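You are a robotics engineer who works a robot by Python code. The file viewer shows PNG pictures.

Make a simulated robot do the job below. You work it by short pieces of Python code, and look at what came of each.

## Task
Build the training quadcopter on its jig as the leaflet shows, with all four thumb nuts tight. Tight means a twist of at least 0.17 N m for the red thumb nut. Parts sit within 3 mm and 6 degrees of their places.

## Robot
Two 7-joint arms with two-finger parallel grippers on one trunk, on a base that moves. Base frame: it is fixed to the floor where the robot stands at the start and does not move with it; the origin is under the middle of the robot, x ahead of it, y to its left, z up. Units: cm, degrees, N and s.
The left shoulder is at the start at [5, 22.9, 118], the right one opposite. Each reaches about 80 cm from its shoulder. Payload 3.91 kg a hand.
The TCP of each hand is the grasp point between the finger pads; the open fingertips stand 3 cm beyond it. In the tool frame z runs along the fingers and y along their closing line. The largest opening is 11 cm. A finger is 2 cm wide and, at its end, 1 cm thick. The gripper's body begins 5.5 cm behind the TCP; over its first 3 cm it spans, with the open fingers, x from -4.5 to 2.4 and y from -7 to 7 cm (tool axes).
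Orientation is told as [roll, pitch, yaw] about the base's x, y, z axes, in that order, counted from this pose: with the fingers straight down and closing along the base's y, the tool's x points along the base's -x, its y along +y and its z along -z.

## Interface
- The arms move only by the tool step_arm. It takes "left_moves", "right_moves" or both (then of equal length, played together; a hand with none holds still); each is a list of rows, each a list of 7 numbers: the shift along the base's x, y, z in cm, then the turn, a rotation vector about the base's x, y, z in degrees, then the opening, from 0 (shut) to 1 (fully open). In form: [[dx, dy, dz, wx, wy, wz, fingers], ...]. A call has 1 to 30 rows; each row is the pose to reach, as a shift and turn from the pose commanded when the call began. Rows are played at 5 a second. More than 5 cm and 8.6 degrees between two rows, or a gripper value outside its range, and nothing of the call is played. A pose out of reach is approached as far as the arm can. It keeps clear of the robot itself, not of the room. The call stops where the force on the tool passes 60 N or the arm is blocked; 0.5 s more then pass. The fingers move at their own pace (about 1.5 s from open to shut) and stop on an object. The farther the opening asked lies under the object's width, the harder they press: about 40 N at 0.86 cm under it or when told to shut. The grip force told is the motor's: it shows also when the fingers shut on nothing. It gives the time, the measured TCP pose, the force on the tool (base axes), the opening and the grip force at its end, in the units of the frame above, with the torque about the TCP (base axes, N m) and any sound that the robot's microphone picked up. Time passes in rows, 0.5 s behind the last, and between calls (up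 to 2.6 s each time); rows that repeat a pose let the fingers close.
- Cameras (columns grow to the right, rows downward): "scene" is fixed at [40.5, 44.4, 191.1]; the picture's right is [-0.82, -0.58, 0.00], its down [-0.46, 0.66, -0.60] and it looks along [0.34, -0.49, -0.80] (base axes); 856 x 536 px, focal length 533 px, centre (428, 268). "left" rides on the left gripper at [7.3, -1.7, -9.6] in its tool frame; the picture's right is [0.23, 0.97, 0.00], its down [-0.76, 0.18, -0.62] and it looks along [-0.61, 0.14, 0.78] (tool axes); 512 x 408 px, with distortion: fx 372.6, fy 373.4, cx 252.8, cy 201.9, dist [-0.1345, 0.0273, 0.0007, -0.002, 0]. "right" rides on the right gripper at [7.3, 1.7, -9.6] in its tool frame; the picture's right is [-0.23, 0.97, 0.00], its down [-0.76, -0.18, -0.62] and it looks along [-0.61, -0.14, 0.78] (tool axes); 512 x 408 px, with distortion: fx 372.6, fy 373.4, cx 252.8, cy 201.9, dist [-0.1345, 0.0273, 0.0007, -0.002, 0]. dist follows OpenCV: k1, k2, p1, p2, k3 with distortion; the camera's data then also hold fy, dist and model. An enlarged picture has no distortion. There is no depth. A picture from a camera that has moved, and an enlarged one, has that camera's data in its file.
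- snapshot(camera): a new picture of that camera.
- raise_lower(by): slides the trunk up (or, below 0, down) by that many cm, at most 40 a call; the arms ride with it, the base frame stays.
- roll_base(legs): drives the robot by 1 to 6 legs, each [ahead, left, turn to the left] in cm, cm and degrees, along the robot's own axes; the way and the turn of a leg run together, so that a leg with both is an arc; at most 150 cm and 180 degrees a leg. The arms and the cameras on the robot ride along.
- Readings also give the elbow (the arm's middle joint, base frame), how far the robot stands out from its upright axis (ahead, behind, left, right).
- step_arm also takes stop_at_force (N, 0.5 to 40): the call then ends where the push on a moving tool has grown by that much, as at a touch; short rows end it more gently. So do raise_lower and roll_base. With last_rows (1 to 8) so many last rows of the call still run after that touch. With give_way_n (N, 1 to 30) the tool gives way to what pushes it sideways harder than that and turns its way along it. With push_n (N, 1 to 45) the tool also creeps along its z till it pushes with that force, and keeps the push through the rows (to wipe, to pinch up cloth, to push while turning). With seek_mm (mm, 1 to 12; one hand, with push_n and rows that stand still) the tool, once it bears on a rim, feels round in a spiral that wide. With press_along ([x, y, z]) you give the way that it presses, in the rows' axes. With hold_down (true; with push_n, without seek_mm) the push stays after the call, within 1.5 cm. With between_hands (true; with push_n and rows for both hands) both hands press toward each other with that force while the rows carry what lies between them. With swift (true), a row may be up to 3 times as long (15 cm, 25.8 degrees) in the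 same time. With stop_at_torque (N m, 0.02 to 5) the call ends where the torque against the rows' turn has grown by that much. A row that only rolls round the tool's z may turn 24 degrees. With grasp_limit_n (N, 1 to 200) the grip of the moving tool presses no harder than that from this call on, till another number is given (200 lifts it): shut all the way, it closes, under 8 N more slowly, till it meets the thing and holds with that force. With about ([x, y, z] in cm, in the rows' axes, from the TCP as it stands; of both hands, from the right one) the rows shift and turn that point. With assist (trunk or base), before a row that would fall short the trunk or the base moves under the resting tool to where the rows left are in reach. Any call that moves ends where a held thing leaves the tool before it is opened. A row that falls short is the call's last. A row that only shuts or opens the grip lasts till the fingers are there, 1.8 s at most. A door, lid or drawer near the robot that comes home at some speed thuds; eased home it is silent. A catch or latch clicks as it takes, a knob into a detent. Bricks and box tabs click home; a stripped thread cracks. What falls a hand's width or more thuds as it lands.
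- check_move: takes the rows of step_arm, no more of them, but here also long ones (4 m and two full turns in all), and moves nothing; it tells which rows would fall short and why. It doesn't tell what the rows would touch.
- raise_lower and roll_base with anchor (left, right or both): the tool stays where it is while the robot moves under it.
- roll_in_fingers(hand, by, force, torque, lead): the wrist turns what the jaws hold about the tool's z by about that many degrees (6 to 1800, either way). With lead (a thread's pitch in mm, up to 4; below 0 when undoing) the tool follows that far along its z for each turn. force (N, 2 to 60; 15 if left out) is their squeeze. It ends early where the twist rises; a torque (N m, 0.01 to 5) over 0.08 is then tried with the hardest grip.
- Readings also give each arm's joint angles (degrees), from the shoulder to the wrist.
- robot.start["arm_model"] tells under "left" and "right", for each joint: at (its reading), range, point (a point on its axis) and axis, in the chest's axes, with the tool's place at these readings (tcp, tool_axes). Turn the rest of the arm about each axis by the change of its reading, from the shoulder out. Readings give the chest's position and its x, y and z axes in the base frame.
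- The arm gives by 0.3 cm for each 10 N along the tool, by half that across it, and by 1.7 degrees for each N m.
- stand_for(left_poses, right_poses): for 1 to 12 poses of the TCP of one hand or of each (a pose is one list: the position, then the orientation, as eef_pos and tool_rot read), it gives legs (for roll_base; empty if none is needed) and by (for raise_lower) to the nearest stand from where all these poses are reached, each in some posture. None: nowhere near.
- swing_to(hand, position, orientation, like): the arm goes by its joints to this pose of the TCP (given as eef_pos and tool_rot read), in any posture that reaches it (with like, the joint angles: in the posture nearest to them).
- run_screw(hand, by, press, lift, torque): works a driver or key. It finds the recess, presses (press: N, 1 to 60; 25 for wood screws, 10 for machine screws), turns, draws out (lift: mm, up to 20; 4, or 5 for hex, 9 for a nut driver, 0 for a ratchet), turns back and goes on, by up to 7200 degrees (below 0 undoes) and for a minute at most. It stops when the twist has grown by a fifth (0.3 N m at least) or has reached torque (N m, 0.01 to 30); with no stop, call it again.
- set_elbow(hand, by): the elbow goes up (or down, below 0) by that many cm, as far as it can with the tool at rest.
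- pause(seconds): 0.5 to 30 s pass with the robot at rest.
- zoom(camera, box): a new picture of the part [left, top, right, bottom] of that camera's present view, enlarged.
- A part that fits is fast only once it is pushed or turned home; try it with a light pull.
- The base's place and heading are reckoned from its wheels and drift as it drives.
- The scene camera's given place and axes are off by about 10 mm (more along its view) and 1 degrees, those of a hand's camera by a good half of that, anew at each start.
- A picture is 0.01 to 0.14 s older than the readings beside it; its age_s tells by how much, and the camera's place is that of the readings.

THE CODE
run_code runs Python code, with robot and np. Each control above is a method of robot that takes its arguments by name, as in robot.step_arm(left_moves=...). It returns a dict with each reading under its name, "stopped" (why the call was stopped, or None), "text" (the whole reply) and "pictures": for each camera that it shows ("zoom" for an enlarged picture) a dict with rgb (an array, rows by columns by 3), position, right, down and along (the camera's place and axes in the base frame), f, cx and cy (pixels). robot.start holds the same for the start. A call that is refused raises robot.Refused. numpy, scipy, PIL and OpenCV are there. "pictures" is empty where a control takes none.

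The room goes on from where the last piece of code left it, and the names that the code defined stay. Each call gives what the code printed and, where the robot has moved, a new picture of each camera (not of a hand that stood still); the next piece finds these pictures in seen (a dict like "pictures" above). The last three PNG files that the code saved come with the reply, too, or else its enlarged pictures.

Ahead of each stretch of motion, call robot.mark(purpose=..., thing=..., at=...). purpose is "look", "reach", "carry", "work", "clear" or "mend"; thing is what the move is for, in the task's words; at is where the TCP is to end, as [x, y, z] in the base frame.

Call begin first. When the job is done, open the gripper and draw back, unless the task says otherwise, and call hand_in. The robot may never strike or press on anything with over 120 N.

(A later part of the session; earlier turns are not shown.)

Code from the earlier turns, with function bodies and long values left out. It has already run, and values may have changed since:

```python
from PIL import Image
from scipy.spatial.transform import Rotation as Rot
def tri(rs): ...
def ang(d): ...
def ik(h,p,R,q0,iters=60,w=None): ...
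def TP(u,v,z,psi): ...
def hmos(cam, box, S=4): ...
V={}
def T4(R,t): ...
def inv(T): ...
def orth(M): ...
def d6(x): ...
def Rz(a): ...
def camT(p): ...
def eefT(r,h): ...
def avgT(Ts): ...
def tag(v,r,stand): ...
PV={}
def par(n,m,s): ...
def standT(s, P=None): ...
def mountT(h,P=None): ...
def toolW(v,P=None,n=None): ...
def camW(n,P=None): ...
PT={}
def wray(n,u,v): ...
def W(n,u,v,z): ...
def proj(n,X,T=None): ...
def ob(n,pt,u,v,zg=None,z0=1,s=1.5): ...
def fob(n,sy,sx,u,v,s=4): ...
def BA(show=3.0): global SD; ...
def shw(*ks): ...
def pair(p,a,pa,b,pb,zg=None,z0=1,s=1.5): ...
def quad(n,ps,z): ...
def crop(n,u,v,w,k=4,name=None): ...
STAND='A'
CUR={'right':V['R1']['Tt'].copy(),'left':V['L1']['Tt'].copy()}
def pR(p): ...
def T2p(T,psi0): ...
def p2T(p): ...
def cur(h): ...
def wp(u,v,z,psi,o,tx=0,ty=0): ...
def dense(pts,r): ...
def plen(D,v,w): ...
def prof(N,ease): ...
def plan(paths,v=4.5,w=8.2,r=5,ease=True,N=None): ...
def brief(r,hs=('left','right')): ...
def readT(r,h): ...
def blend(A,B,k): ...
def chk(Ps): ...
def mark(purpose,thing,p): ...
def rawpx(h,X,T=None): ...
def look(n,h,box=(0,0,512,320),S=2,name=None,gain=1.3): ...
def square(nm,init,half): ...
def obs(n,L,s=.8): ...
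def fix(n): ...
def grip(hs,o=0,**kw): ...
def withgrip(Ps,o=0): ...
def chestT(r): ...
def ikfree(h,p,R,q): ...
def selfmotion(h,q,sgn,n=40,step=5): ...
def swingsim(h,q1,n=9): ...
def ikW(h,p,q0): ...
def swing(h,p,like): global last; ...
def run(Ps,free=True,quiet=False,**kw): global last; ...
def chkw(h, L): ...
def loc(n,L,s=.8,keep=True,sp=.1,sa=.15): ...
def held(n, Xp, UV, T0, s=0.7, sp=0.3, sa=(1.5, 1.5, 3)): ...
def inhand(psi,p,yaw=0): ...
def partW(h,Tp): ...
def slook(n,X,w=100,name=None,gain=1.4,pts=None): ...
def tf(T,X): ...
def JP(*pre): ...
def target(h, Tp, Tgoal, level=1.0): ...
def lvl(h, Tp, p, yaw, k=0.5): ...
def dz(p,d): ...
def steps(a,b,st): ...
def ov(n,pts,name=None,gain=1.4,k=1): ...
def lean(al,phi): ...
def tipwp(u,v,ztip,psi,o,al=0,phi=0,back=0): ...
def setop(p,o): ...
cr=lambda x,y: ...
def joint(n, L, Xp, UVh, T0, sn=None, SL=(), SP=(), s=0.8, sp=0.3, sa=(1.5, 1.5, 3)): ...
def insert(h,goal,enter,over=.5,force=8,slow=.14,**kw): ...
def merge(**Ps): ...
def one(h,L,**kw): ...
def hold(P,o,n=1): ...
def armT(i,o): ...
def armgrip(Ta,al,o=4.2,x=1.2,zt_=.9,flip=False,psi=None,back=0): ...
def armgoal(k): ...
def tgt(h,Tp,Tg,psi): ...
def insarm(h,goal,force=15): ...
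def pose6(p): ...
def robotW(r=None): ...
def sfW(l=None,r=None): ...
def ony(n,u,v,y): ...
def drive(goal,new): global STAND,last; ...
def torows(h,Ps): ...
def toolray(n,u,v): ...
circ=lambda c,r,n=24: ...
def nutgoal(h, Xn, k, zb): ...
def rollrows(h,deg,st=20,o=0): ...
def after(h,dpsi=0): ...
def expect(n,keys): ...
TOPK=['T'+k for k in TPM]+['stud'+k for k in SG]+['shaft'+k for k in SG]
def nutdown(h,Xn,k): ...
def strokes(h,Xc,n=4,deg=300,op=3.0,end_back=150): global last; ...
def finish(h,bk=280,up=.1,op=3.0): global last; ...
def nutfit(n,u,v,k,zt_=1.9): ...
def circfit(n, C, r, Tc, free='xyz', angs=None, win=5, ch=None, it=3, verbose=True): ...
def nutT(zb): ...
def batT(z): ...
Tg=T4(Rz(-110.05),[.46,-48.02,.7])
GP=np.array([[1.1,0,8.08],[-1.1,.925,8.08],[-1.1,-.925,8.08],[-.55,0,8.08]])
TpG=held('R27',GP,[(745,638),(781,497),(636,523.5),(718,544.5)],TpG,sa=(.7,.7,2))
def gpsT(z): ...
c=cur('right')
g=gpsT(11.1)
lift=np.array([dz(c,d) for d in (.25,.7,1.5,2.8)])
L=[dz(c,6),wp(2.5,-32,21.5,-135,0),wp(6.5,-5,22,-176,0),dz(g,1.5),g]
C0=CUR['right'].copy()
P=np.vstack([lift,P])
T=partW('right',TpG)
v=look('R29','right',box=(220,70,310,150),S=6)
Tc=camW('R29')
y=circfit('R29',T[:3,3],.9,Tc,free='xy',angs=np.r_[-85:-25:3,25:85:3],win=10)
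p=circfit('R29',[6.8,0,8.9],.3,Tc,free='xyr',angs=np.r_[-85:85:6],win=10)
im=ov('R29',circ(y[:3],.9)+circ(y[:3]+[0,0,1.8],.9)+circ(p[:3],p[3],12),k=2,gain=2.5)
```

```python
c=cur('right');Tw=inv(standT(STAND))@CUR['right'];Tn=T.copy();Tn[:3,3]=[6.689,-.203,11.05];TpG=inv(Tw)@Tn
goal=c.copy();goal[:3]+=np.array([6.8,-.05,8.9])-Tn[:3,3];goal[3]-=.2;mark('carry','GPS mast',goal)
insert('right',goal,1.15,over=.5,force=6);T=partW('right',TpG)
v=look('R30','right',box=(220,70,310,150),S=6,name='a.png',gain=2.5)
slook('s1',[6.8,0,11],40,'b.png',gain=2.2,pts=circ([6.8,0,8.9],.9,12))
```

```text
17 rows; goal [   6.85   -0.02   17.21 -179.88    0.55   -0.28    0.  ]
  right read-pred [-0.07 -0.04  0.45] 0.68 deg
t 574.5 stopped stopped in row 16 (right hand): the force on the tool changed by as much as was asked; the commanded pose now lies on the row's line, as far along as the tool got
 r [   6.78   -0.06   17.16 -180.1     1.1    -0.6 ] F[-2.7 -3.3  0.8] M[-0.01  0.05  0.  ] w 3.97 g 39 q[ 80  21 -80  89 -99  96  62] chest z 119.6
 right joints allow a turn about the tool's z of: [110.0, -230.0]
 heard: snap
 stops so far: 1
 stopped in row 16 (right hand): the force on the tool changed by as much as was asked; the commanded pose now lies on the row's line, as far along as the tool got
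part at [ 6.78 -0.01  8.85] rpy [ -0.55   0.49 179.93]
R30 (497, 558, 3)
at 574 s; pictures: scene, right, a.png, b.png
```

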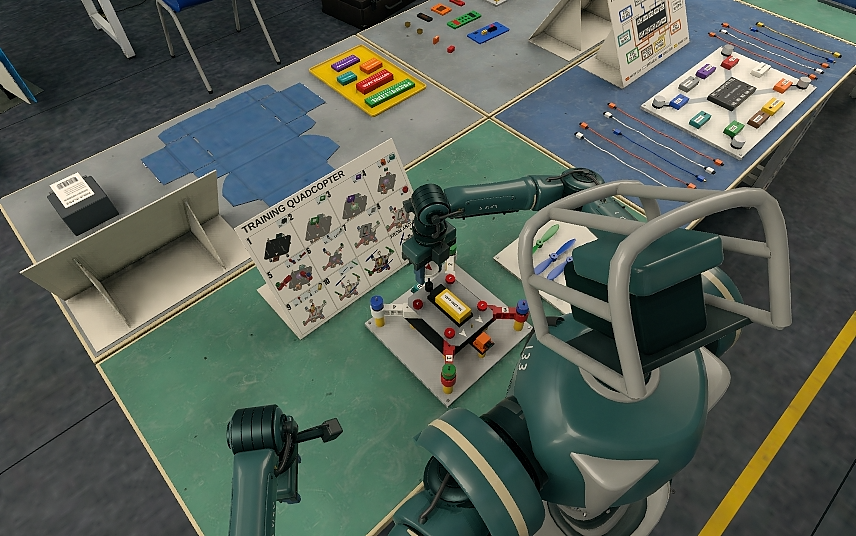

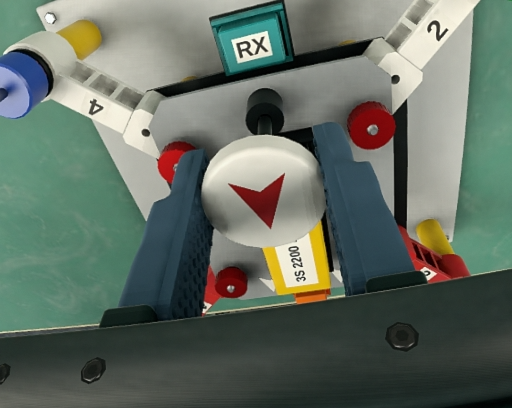

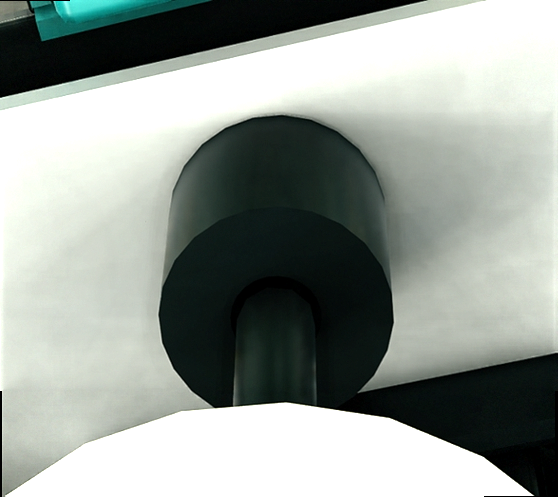

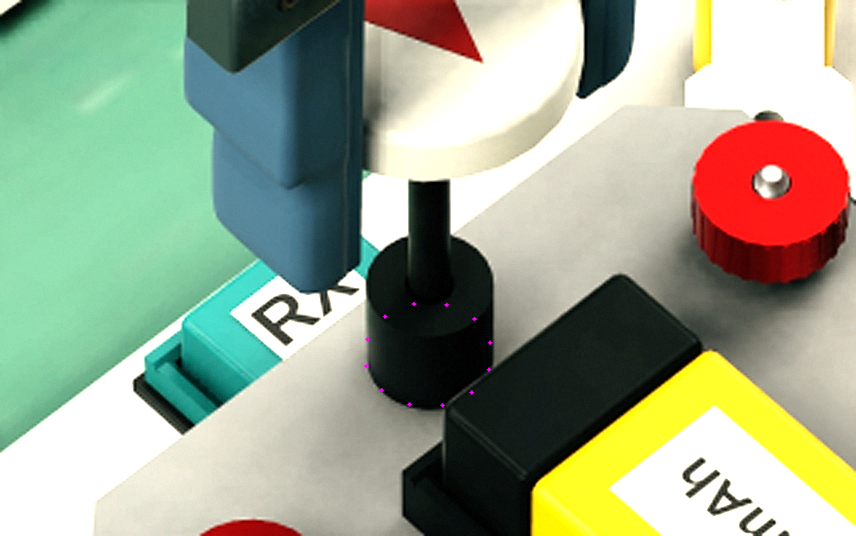

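```python
c=cur('right');mark('clear','GPS mast',dz(c,5))
run({'right':np.array([setop(c,6.2)])},quiet=True)
c=cur('right');pre=wp(-9.55,-48.05,11.8,-140,4.4)
L=[dz(c,4.6),wp(4,-9,22.3,-172,6),wp(-8,-43,17,-144,4.4),pre];chkw('right',L+[dz(pre,-4.1)])
P=plan({'right':L},r=2.5);print(np.round(P['right'],1))
run({'right':P['right'][:2]},quiet=True) if 0 else None
mark('reach','antenna',dz(pre,-4.1));run(P)
v=look('R31','right',S=2.5,name='a.png',gain=1.1)
expect('R31',['bbFR','bbNR','bbNL','pg2']);print(proj('R31',np.array([[-9.55,-48.05,.7],[-9.55,-48.05,7.19]])))
slook('s1',[3,0,13],80,'b.png',gain=1.5,pts=[[6.8-1.1,0,16.98],[7.9,.925,16.98],[7.9,-.925,16.98]])
```

```text
right 5 rows: every row is in reach
[[   6.8   -0.1   19.3 -180.1    1.1   -0.6    6.2]
 [   6.    -2.5   21.9 -177.8    0.8   -0.4    6.1]
 [   4.8   -6.6   22.2 -174.2    0.3   -0.2    6.1]
 [   3.4  -10.6   22.  -170.7    0.    -0.     5.9]
 [   2.1  -14.5   21.4 -167.5    0.     0.     5.7]
 [   0.7  -18.5   20.8 -164.2    0.     0.     5.6]
 [  -0.7  -22.4   20.2 -161.     0.     0.     5.4]
 [  -2.1  -26.3   19.6 -157.7    0.     0.     5.2]
 [  -3.5  -30.3   19.  -154.5    0.     0.     5. ]
 [  -4.9  -34.2   18.4 -151.2    0.     0.     4.8]
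 [  -6.3  -38.1   17.8 -148.     0.     0.     4.6]
 [  -7.7  -42.1   17.  -144.8    0.     0.     4.5]
 [  -8.7  -45.3   14.6 -142.2    0.     0.     4.4]
 [  -9.3  -47.2   12.7 -140.7    0.     0.     4.4]
 [  -9.6  -48.    11.8 -140.     0.     0.     4.4]]
  right read-pred [ 0.31  0.33 -0.1 ] 0.78 deg
t 578.5 stopped None
 r [  -9.24  -47.72   11.7  -140.     -0.78   -0.  ] F[-0.8 -0.4  0.6] M[-0.03  0.04  0.  ] w 4.44 g 0 q[ 64  91 -77  95 -92  77 -40] chest z 119.6
 right joints allow a turn about the tool's z of: [210.0, -130.0]
 stops so far: 1
R31 (899, 1430, 3)
[('bbNR', 712, 580)]
[[723.2  283.94]
 [731.07 433.75]]
at 578 s; pictures: scene, right, a.png, b.png
```

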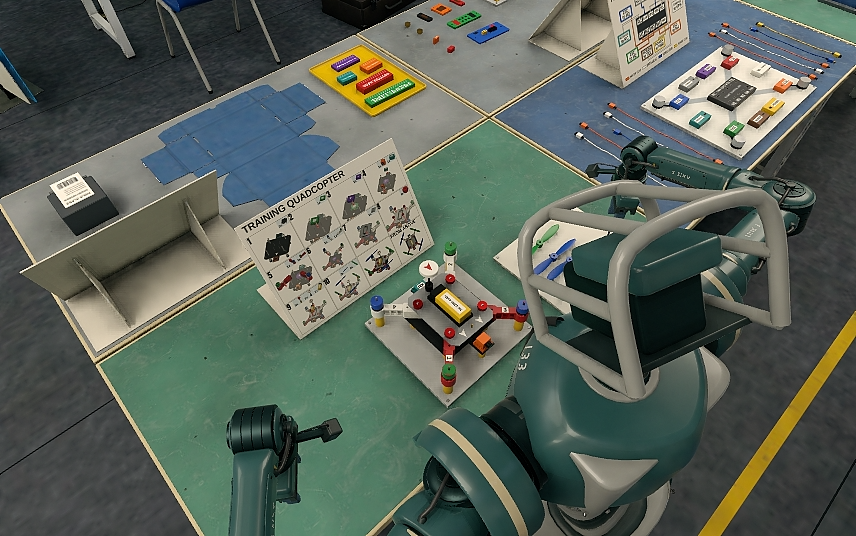

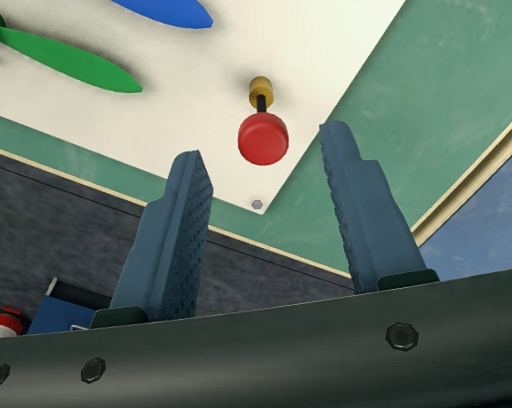

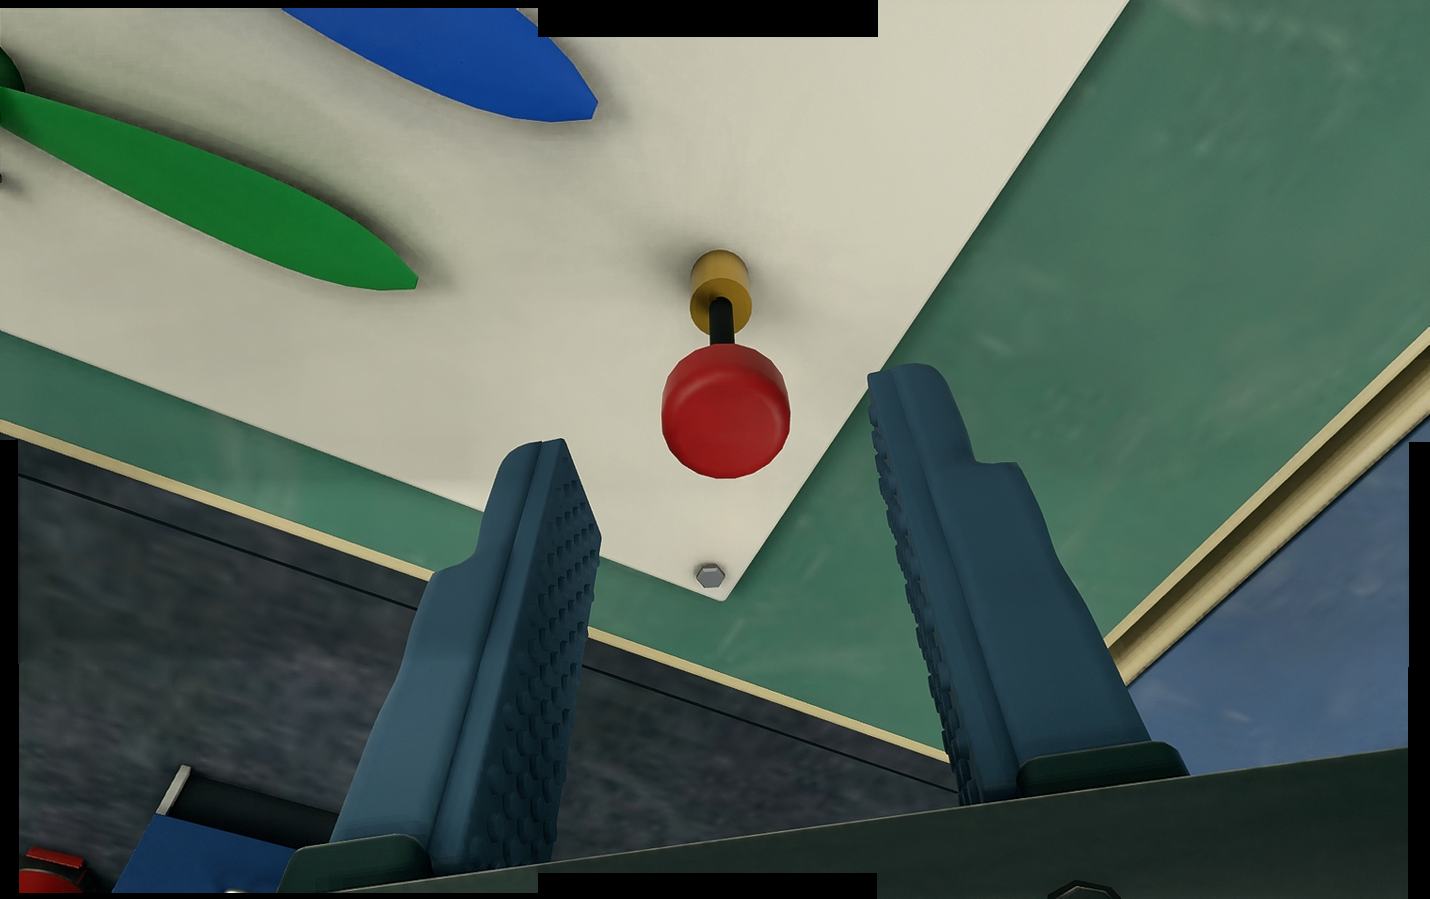

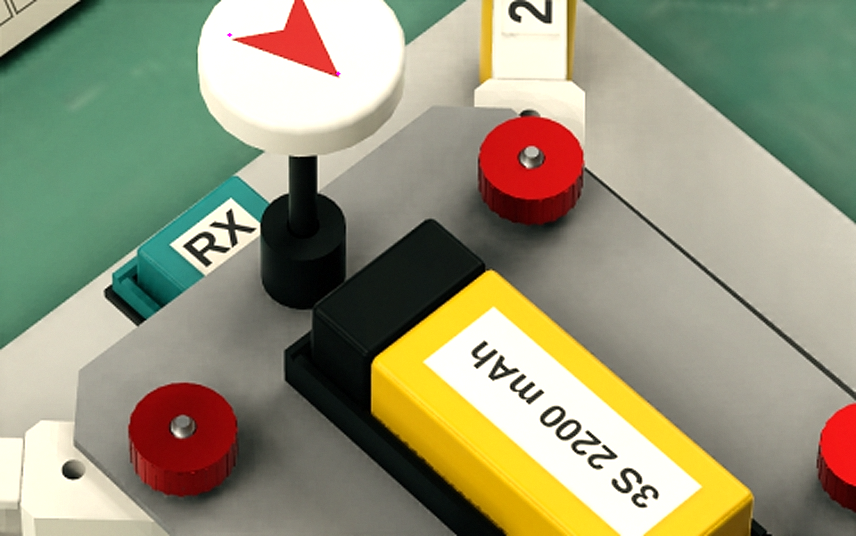

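```python
loc('R31',[('bbNR',710.5,576),([-9.57,-48.03,2.3],721,307)],keep=False)
v=look('R32','right',box=(225,65,300,175),S=6);v['Tt']=V['R31']['Tt'];PV['dvR32']=PV['dvR31'];Tc=camW('R32')
s=circfit('R32',[-9.57,-48.03,2.3],.7,Tc,free='xyr',angs=np.r_[-110:190:4],win=6)
f=circfit('R32',[s[0],s[1],.7],s[3],Tc,free='z',angs=np.r_[-30:110:4],win=10)
k=circfit('R32',[s[0],s[1],7.0],1.15,Tc,free='xyr',angs=np.r_[135:305:4],win=10)
k2=circfit('R32',[k[0],k[1],6.0],k[3],Tc,free='z',angs=np.r_[-20:20:3,60:100:3],win=12)
im=ov('R32',circ(s[:3],s[3])+circ(f[:3],f[3])+circ(k[:3],k[3])+circ(k2[:3],k2[3]),k=2,gain=1.3);Image.fromarray(im).save('a.png')
```

```text
R31 dv [-0.14  0.02 -0.02 -0.01 -0.02  0.  ] res [[-0.0, -0.2], [0.1, 0.3]]
fix right [  -9.37  -47.82   11.71 -140.01   -0.82    0.      4.4 ]
R32 (678, 489, 3)
R32 [-9.581, -48.019, 2.3, 0.648] n 75 med 0.23
R32 [-9.581, -48.019, 0.697, 0.648] n 35 med 0.16
R32 [-9.644, -48.055, 7.0, 1.08] n 43 med 0.6
R32 [-9.644, -48.055, 6.116, 1.08] n 28 med 0.64
at 578 s; pictures: a.png
```

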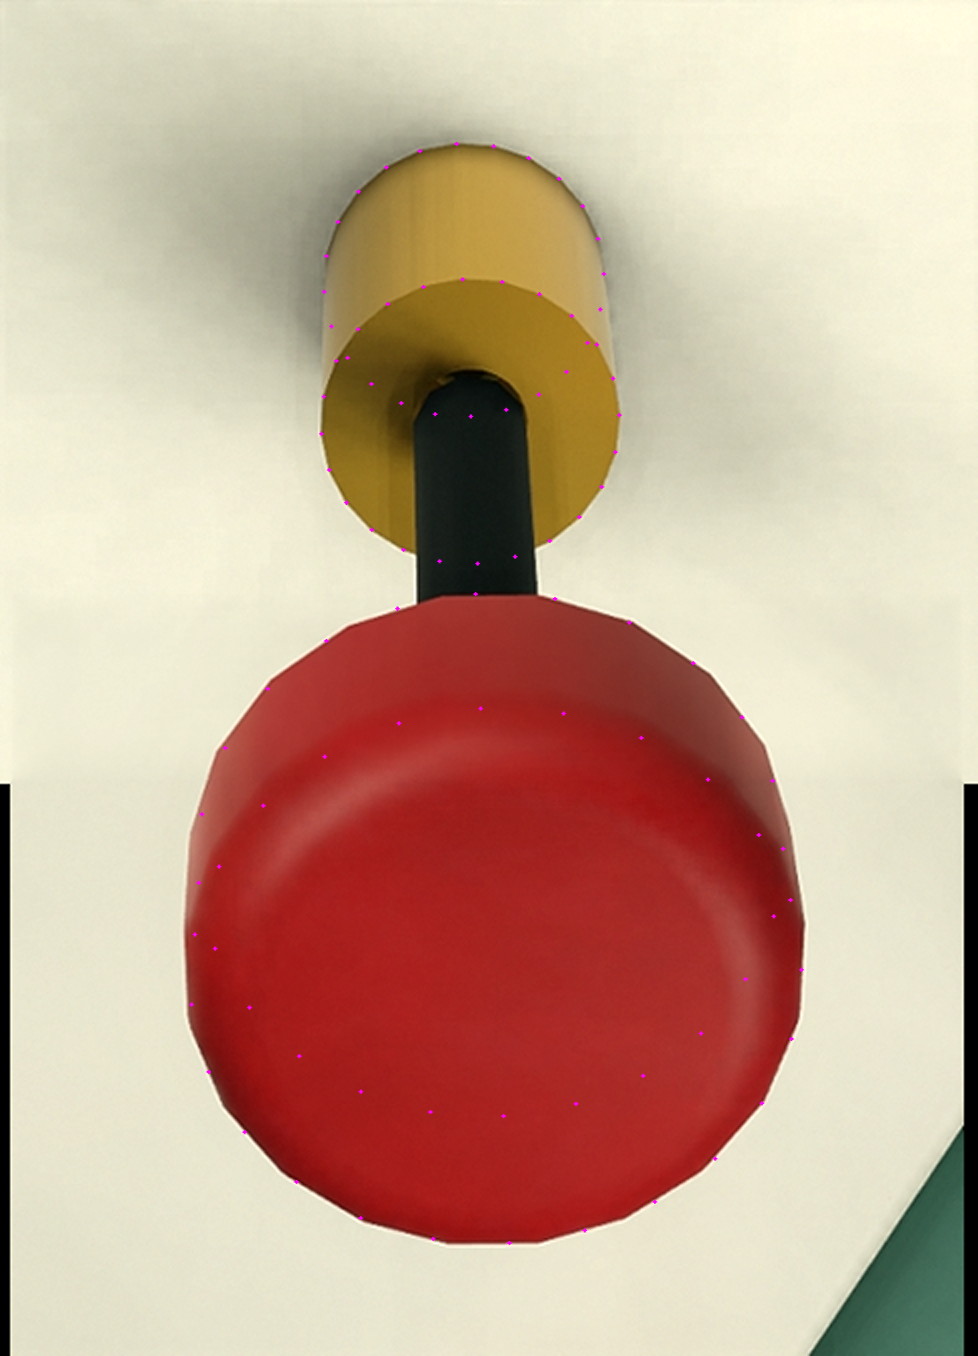

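```python
g=wp(-9.59,-48.02,8.05,-140,4.4);mark('reach','antenna',g)
run({'right':hold(one('right',[g],v=1.6),0)})
v=look('R33','right',box=(225,75,305,225),S=5);Tc=camW('R33')
s=circfit('R33',[-9.58,-48.02,2.3],.648,Tc,free='xy',angs=np.r_[-110:190:4],win=16)
f=circfit('R33',[s[0],s[1],.7],s[3],Tc,free='xy',angs=np.r_[-40:120:4],win=10)
k=circfit('R33',[s[0],s[1],7.15],1.08,Tc,free='xy',angs=np.r_[160:280:4],win=16)
im=ov('R33',circ(s[:3],s[3])+circ(f[:3],f[3])+circ(k[:3],k[3]),k=1.5,gain=1.3);Image.fromarray(im).save('a.png')
```

```text
right read-pred [-0.1   0.02  0.06] 0.49 deg
t 580.4 stopped None
 r [  -9.69  -48.      8.11 -140.21    0.41   -0.18] F[-0.4 -0.5 -0.3] M[-0.02 -0.01  0.  ] w 1.98 g 40 q[ 60  90 -79  93 -91  71 -42] chest z 119.6
 right joints allow a turn about the tool's z of: [210.0, -130.0]
 stops so far: 1
R33 (764, 485, 3)
R33 [-9.474, -47.969, 2.3, 0.648] n 74 med 0.37
R33 [-9.46, -47.995, 0.7, 0.648] n 40 med 0.16
R33 [-9.483, -47.874, 7.15, 1.08] n 30 med 0.61
at 580 s; pictures: scene, right, a.png
```

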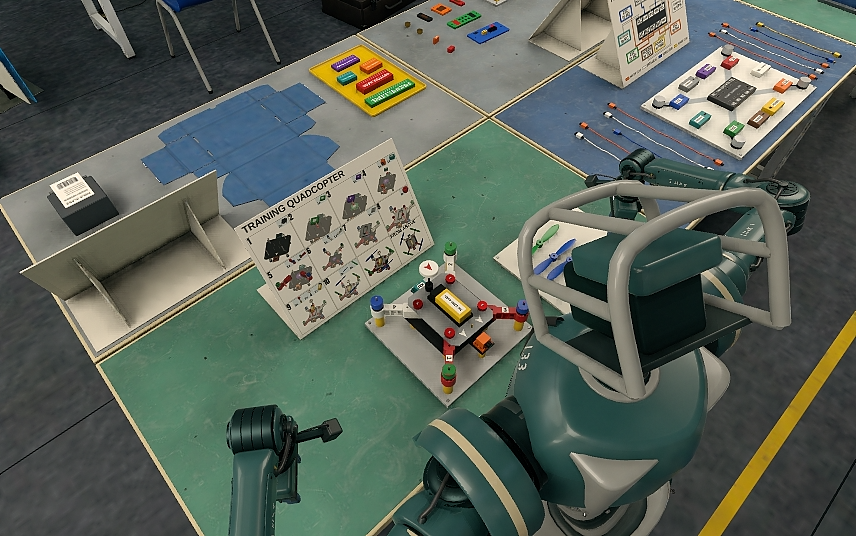

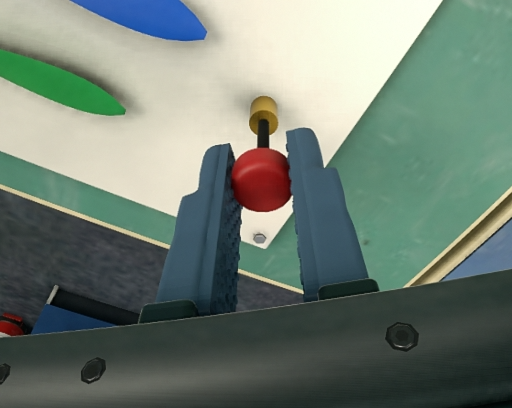

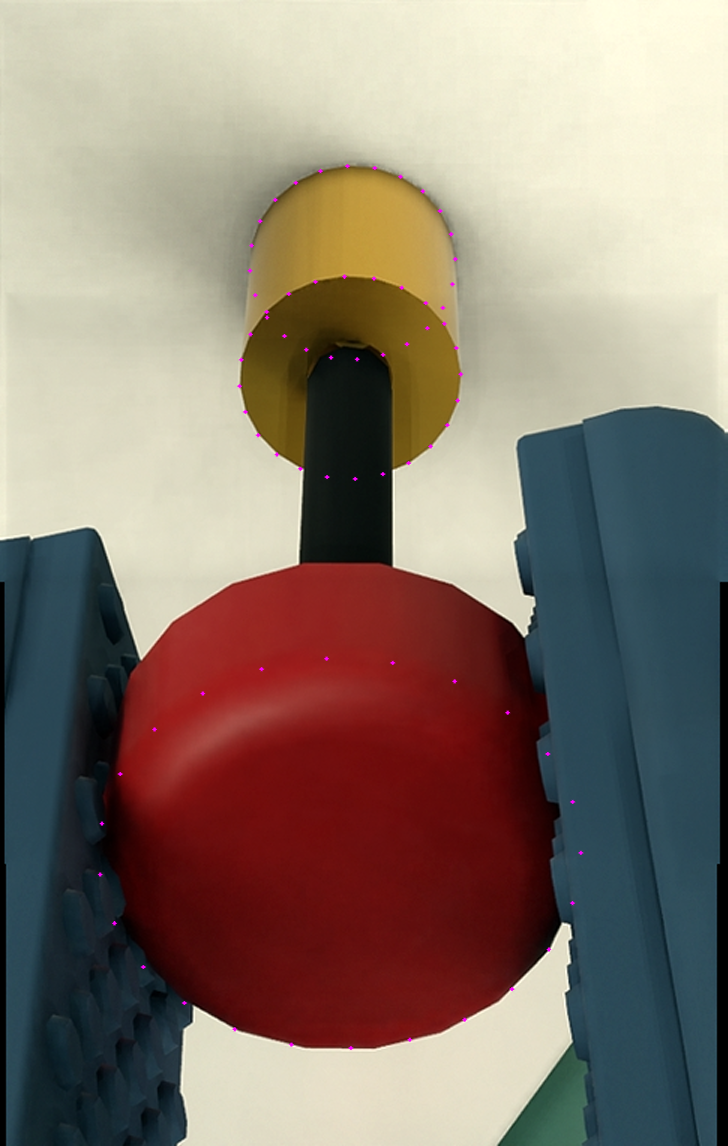

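```python
Tw=toolW(V['R33'],None,'R33');ax=np.array([k[0]-f[0],k[1]-f[1],6.45]);ax/=np.linalg.norm(ax);Rt=Rot.from_rotvec(np.cross([0,0,1],ax)*.8).as_matrix()
TpA=inv(Tw)@T4(Rt,f[:3]);print(TpA[:3,3])
def antT(z): return tgt('right',TpA,T4(Rz(15),[-6.8,0,z]),-125)
c=cur('right');g=antT(11.0);print(g);mark('carry','antenna',antT(8.9))
lift=np.array([dz(c,d) for d in (.25,.7,1.5,2.8)])
L=[dz(c,6),wp(-8.5,-30,20,-134,0),wp(-7,-6,20.8,-126,0),dz(g,1.5),g]
chkw('right',L+[antT(8.3)])
def withlift(h,lift,L,r=4):
    C0=CUR[h].copy();CUR[h]=standT(STAND)@p2T(lift[-1]);P=plan({h:L},r=r)[h];CUR[h]=C0;return np.vstack([lift,P])
P=withlift('right',lift,L);run({'right':P})
v=look('R34','right',S=2.5,name='a.png',gain=1.4)
expect('R34',TOPK+['boltFR','boltFL','boltNL','boltNR','pinF','bbNL','bbFL'])
```

```text
[0.1  0.1  7.38]
[  -6.9    -0.16   18.38 -125.09    0.99    0.33    0.  ]
right 6 rows: every row is in reach
  right read-pred [-0.22 -0.05  0.06] 0.40 deg
t 584.4 stopped None
 r [  -7.12   -0.21   18.44 -125.2     1.34    0.16] F[ 0.5 -0.1  0. ] M[ 0.    0.02 -0.02] w 1.97 g 40 q[ 79  30 -80 122 -96  98  31] chest z 119.8
 right joints allow a turn about the tool's z of: [140.0, -200.0]
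 stops so far: 1
R34 (899, 1430, 3)
[('TtL', 610, 235), ('TtR', 787, 388), ('TwLo', 637, 136), ('TwRo', 871, 353), ('TwLi', 697, 192), ('TwRi', 822, 308), ('TnL', 653, 183), ('TnR', 831, 346), ('ThNL', 594, 23), ('ThNR', 956, 375), ('studNL', 582, 41), ('studNR', 972, 407), ('shaftNL', 3, 103), ('shaftNR', 945, 758), ('boltNL', 174, 13), ('boltNR', 885, 572), ('pinF', 732, 303), ('bbNL', 977, 751)]
at 584 s; pictures: scene, right, a.png
```

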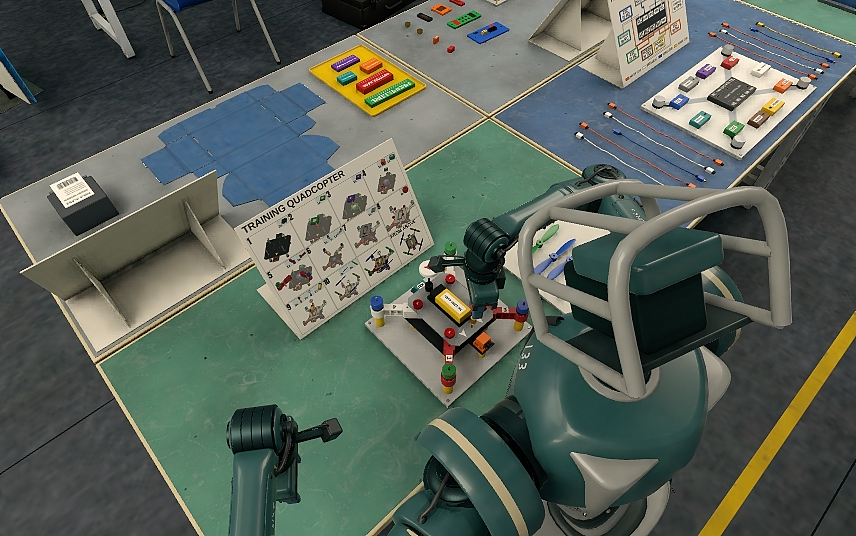

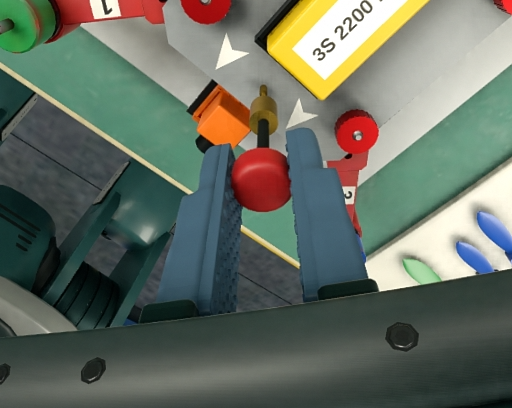

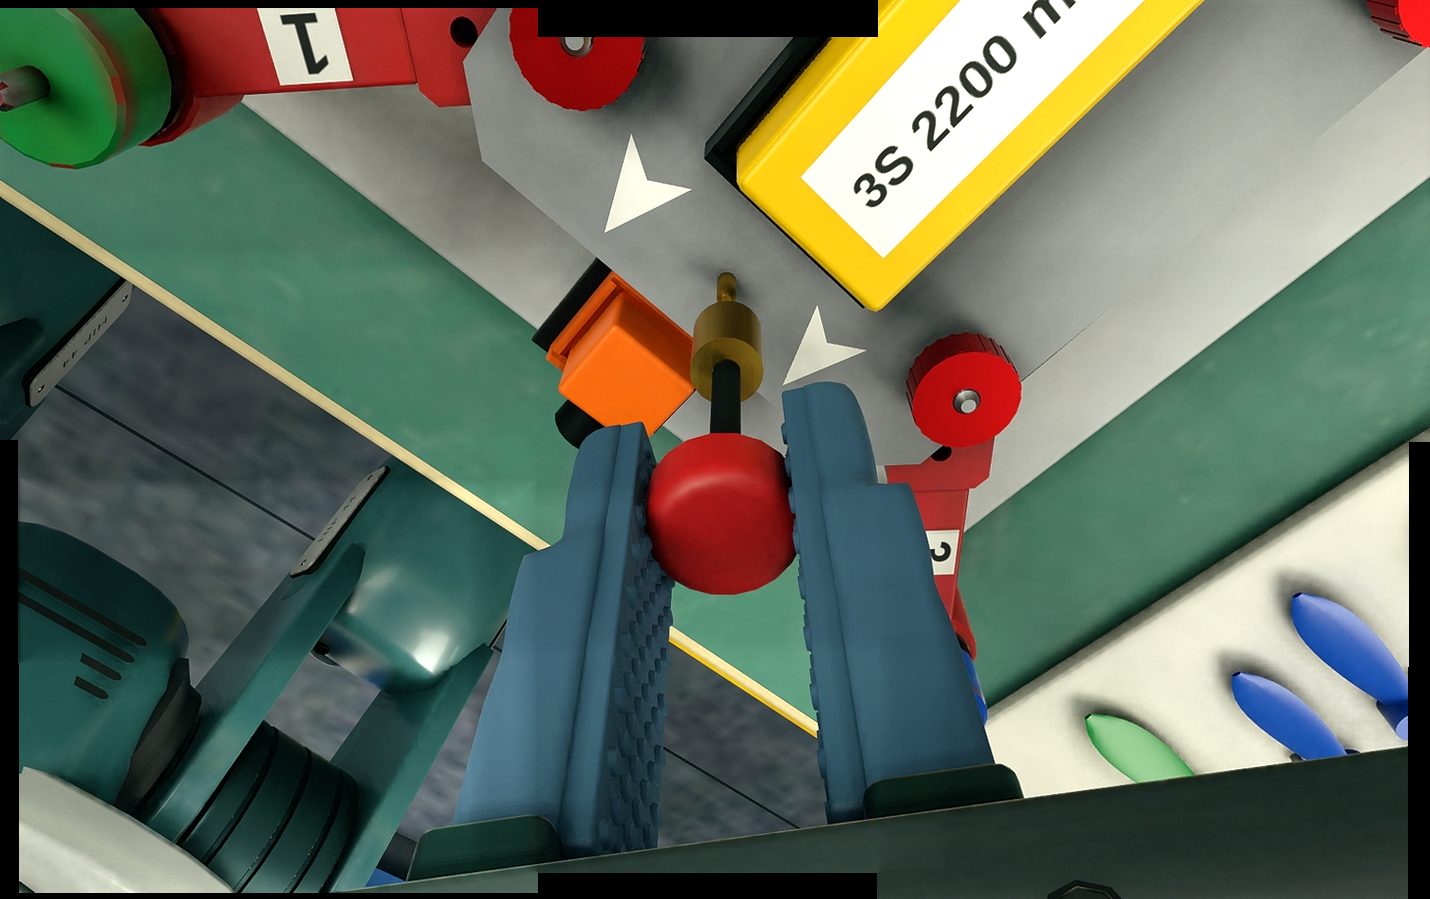

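```python
loc('R34',[('TtL',604.5,233),('TtR',782.5,385.5),('TwLo',631.5,133.5),('TwRo',866,350.5),('TwLi',691.5,189.5),('TwRi',817.5,305),('TnL',647,180),('TnR',826,343),('studNR',968,405.5)],keep=False)
T=partW('right',TpA)
v=look('R35','right',box=(225,70,305,150),S=6);v['Tt']=V['R34']['Tt'];PV['dvR35']=PV['dvR34'];Tc=camW('R35')
s=circfit('R35',tf(T,np.array([0,0,1.6])),.648,Tc,free='xy',angs=np.r_[-90:200:4],win=10)
f=circfit('R35',T[:3,3],.648,Tc,free='xy',angs=np.r_[-30:30:3,80:140:3],win=10)
p=circfit('R35',[-6.8,0,8.9],.2,Tc,free='xyr',angs=np.r_[-30:140:6],win=8)
im=ov('R35',circ(s[:3],s[3])+circ(f[:3],f[3])+circ(p[:3],p[3],12),k=2,gain=1.8);Image.fromarray(im).save('a.png')
slook('s1',[-6.8,0,11],40,'b.png',gain=1.8,pts=circ(f[:3],.648,12)+circ([-6.8,0,8.9],.2,8)+[PT[k](PV) for k in ['TtL','TwLo','TwLi']])
```

```text
R34 dv [-0.06  0.08 -0.   -0.02 -0.06  0.06] res [[-0.3, -0.6], [-0.3, 0.2], [0.2, 0.1], [0.1, 0.4], [0.1, -0.3], [-0.1, 0.8], [0.1, 0.1], [0.6, 0.4], [-0.3, -0.9]]
fix right [  -7.04   -0.28   18.42 -125.26    1.14    0.22    0.  ]
part at [-6.93 -0.11 11.05] rpy [ 0.11 -0.15 14.83]
R35 (496, 497, 3)
R35 [-6.939, -0.108, 12.649, 0.648] n 72 med 0.38
R35 [-6.928, -0.105, 11.049, 0.648] n 40 med 0.18
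R35 [-6.796, 0.051, 8.9, 0.2] n 29 med 0.15
at 584 s; pictures: a.png, b.png
```

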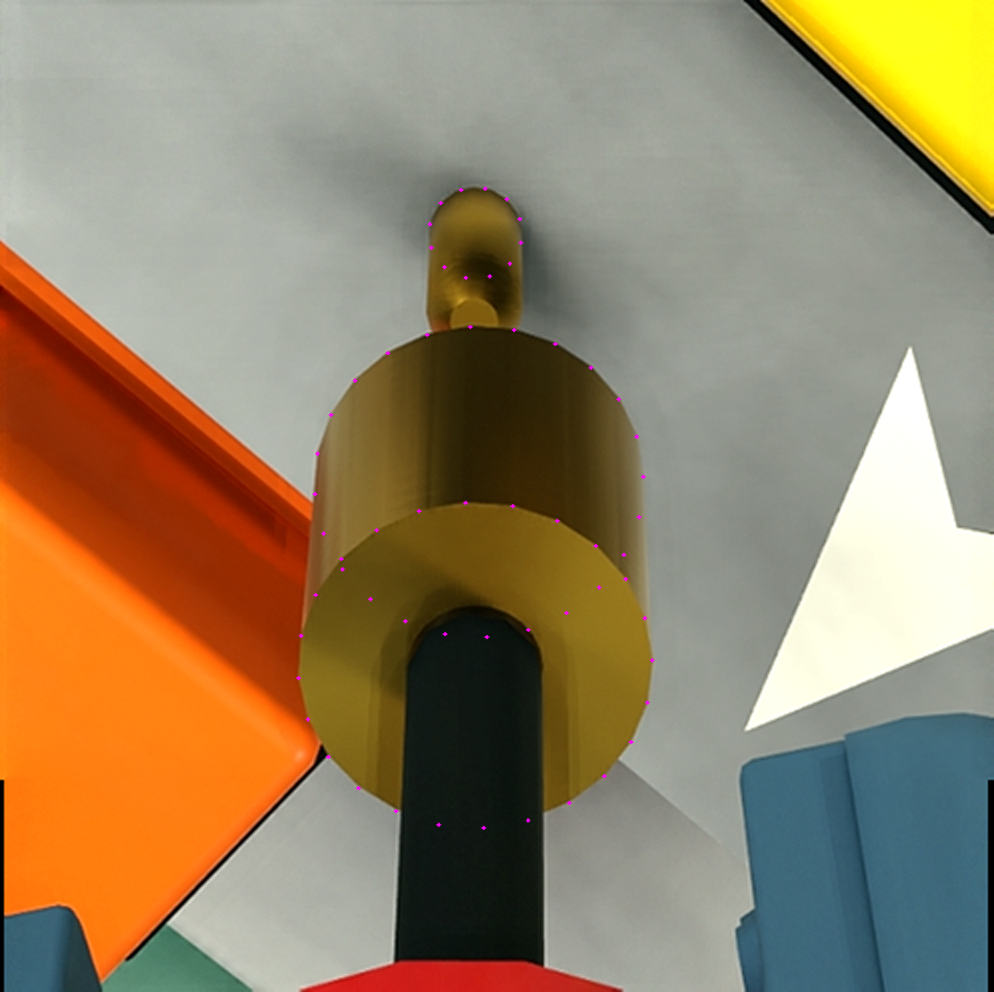

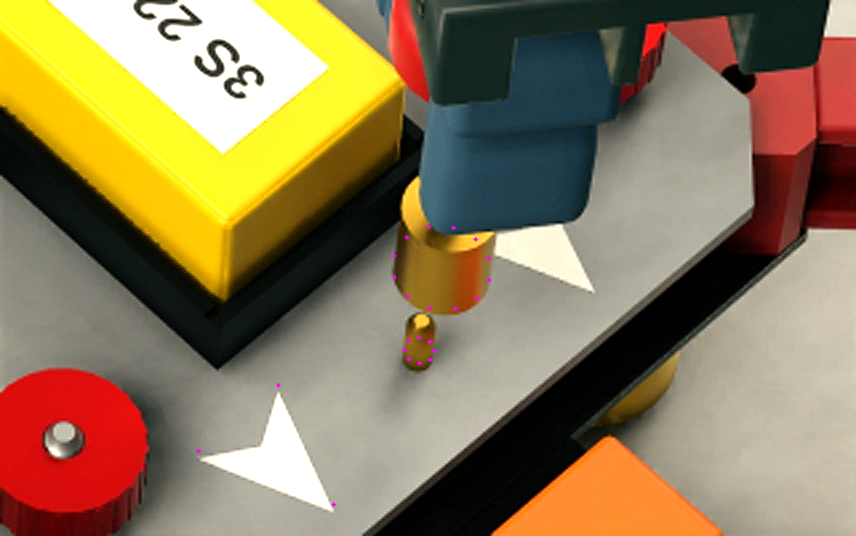

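```python
c=cur('right');Tw=inv(standT(STAND))@CUR['right'];Tn=T.copy();Tn[:3,3]=[-6.925,-.098,11.07];TpA=inv(Tw)@Tn
goal=c.copy();goal[:3]+=np.array([-6.796,.05,8.9])-Tn[:3,3];mark('carry','antenna',goal)
insert('right',goal,1.05,over=.5,force=6);T=partW('right',TpA)
v=look('R36','right',box=(225,70,305,150),S=6,name='a.png',gain=1.8)
slook('s1',[-6.8,0,11],40,'b.png',gain=1.8,pts=circ([-6.8,.05,8.9],.648,12)+[PT[k](PV) for k in ['TtL','TwLo','TwLi']])
```

```text
16 rows; goal [  -6.91   -0.14   16.25 -125.26    1.14    0.22    0.  ]
  right read-pred [0.05 0.08 0.55] 0.42 deg
t 588.0 stopped stopped in row 15 (right hand): the force on the tool changed by as much as was asked; the commanded pose now lies on the row's line, as far along as the tool got
 r [  -6.86   -0.06   16.31 -125.2     1.51    0.4 ] F[-1.5  1.7  1. ] M[-0.01 -0.03  0.01] w 1.97 g 40 q[ 77  30 -81 121 -99  96  30] chest z 119.8
 right joints allow a turn about the tool's z of: [140.0, -200.0]
 heard: snap
 stops so far: 1
 stopped in row 15 (right hand): the force on the tool changed by as much as was asked; the commanded pose now lies on the row's line, as far along as the tool got
part at [-6.77  0.18  8.96] rpy [ 0.52 -0.06 14.89]
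R36 (496, 497, 3)
at 588 s; pictures: scene, right, a.png, b.png
```

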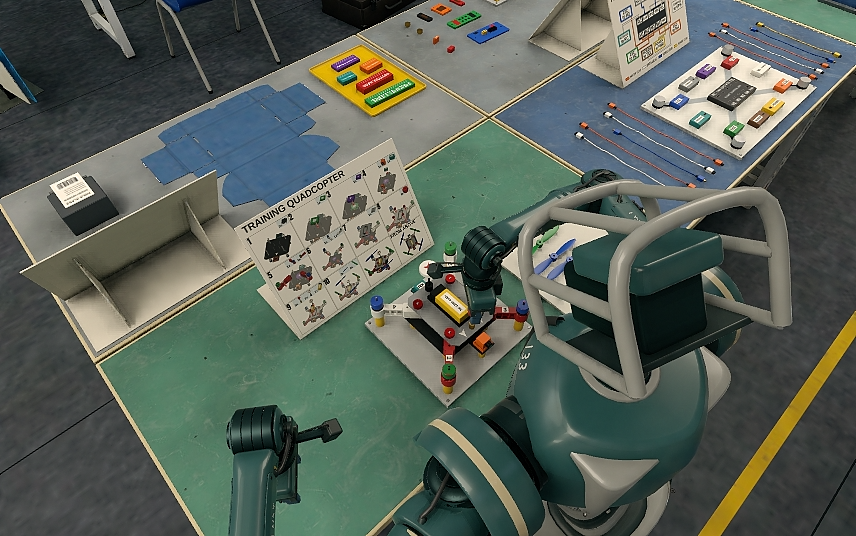

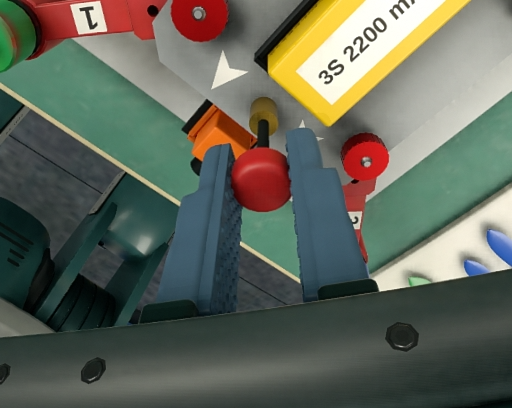

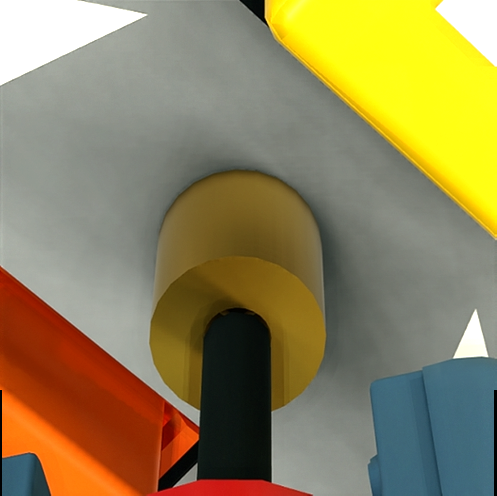

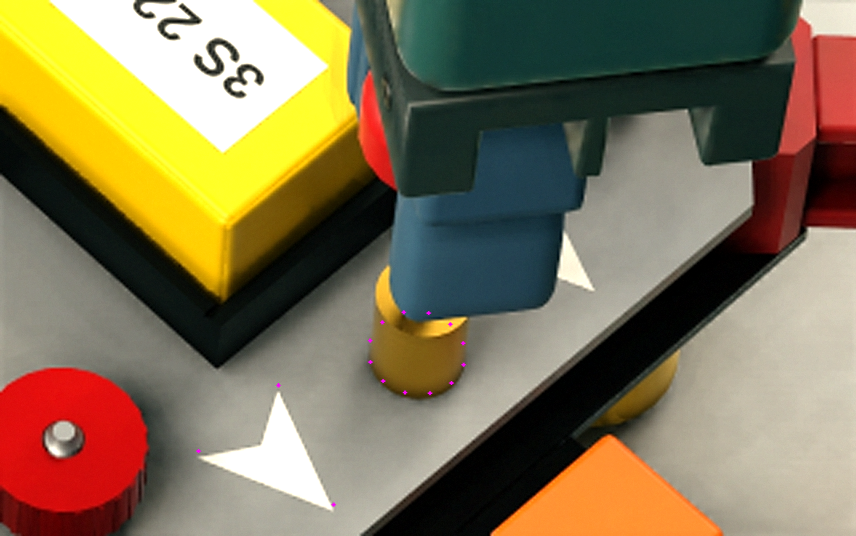

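```python
for k,a,b in [('pin g1',(1333,251),(254.5,121)),('pin b1',(1149,337),(369,206)),('pin b2',(986,413),(489,291)),('tip g1+',(1198,47),(167,267)),('tip g1-',(1346,486),(429,7)),('tip b1+',(1027,107),(243,352)),('tip b1-',(1172,536),(537,102)),('tip b2-',(1100,603),(639,124))]:
    print(k,tri([wray('R25',*a),wray('s3',*b)]))
print('pin g2',W('R25',838,482,1.5),'tip b2+',W('R25',940,227,1.55),'tip g2+',W('R25',764,251,1.55),'tip g2-',W('R31',417,283,1.55))
for k in ['pg1','pb1','pb2','pg2']: print(k,PT[k](PV))
for k in ['pg1','pb1','pb2']:
    circfit('R25',PT[k](PV),.8,camW('R25'),free='xyr',win=6);circfit('R25',PT[k](PV),.28,camW('R25'),free='xyr',win=4)
x=circfit('R28',[11.3,11.3,10.9],1.4,camW('R28'),free='zr',win=12);print(PT['shaftFL'](PV))
im=ov('R28',circ(x[:3],x[3])+circ([11.3,11.3,x[2]],.25,8),k=3,gain=1.4);Image.fromarray(im[240:1000,0:800]).save('a.png')
```

```text
pin g1 (array([  3.15, -33.44,   1.5 ]), array([0., 0.]))
pin b1 (array([ -2.5 , -33.77,   1.  ]), array([0.02, 0.02]))
pin b2 (array([ -8.36, -33.68,   1.19]), array([0.01, 0.01]))
tip g1+ (array([  0.7 , -25.36,   1.54]), array([0.03, 0.03]))
tip g1- (array([  2.33, -43.4 ,   1.33]), array([0.02, 0.02]))
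tip b1+ (array([ -3.87, -24.51,   1.35]), array([0.02, 0.02]))
tip b1- (array([ -3.94, -42.23,   1.66]), array([0.01, 0.01]))
tip b2- (array([ -7.32, -44.41,   1.49]), array([0.01, 0.01]))
pin g2 [-14.2  -33.49   1.5 ] tip b2+ [ -7.35 -26.41   1.55] tip g2+ [-12.48 -24.3    1.55] tip g2- [-12.24 -42.12   1.55]
pg1 [  1.47 -34.26   2.1 ]
pb1 [ -3.9  -33.36   2.1 ]
pb2 [ -7.37 -35.35   2.1 ]
pg2 [-12.35 -33.2    2.1 ]
R25 [1.446, -34.253, 2.103, 0.897] n 71 med 0.21
R25 [1.445, -34.261, 2.103, 0.291] n 72 med 0.01
R25 [-3.917, -33.356, 2.103, 0.898] n 70 med 0.19
R25 [-3.915, -33.361, 2.103, 0.291] n 72 med 0.01
R25 [-7.373, -35.345, 2.103, 0.896] n 71 med 0.23
R25 [-7.37, -35.348, 2.103, 0.291] n 72 med 0.03
R28 [11.3, 11.3, 11.008, 1.286] n 72 med 0.44
[11.32 11.33 12.04]
at 588 s; pictures: a.png
```

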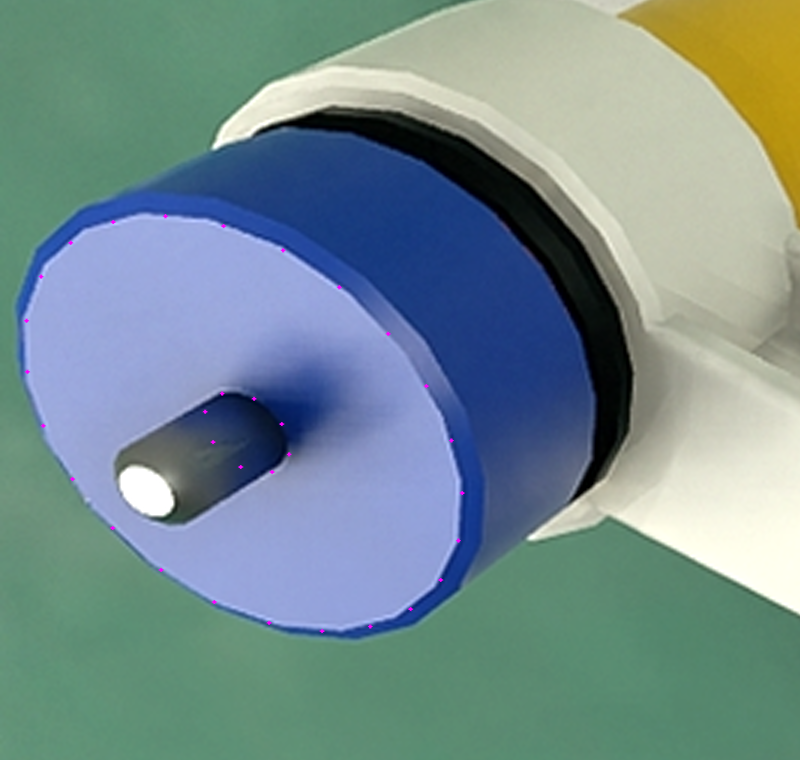

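```python
c=cur('right');mark('clear','antenna',dz(c,4.5))
run({'right':np.array([setop(c,4.0)])},quiet=True)
c=cur('right');pre=wp(-12.35,-33.2,7.6,-89.2,3.0)
L=[dz(c,4.2),wp(-8.5,-8,20.5,-117,3.6),wp(-11,-22,16.5,-100,3.0),wp(-12.3,-32,11,-90,3.0),pre];chkw('right',L+[dz(pre,-3.6)])
P=plan({'right':L},r=2.2);print(np.round(P['right'],1))
mark('reach','green propeller',dz(pre,-3.2));run(P)
v=look('R37','right',S=2.5,name='a.png',gain=1.0)
expect('R37',['bbFR','bbNR','bbNL','pg2','pb2','pb1','pg1'])
```

```text
right 6 rows: every row is in reach
[[  -6.9   -0.1   18.5 -125.2    1.5    0.4    4. ]
 [  -7.5   -3.1   20.5 -122.     0.9    0.2    3.8]
 [  -8.4   -7.4   20.4 -117.6    0.2    0.     3.6]
 [  -9.1  -11.6   19.5 -112.7    0.     0.     3.4]
 [  -9.9  -15.7   18.3 -107.7    0.     0.     3.3]
 [ -10.6  -19.8   17.1 -102.6    0.     0.     3.1]
 [ -11.2  -23.8   15.5  -98.2    0.     0.     3. ]
 [ -11.7  -27.6   13.4  -94.4    0.     0.     3. ]
 [ -12.2  -31.3   11.2  -90.8    0.     0.     3. ]
 [ -12.3  -32.8    8.8  -89.5    0.     0.     3. ]
 [ -12.4  -33.2    7.6  -89.2    0.     0.     3. ]]
  right read-pred [ 0.03 -0.03 -0.24] 0.52 deg
t 591.1 stopped None
 r [-12.32 -33.23   7.36 -89.11  -0.09  -0.5 ] F[-0.2  0.7  0.2] M[ 0.    0.   -0.02] w 3.00 g 0 q[  58   90  -82  121 -103   70  -62] chest z 119.8
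 right joints allow a turn about the tool's z of: [230.0, -110.0]
 stops so far: 1
R37 (899, 1430, 3)
[('pg2', 720, 390), ('pb2', 1017, 441), ('pb1', 1235, 295)]
at 591 s; pictures: scene, right, a.png
```

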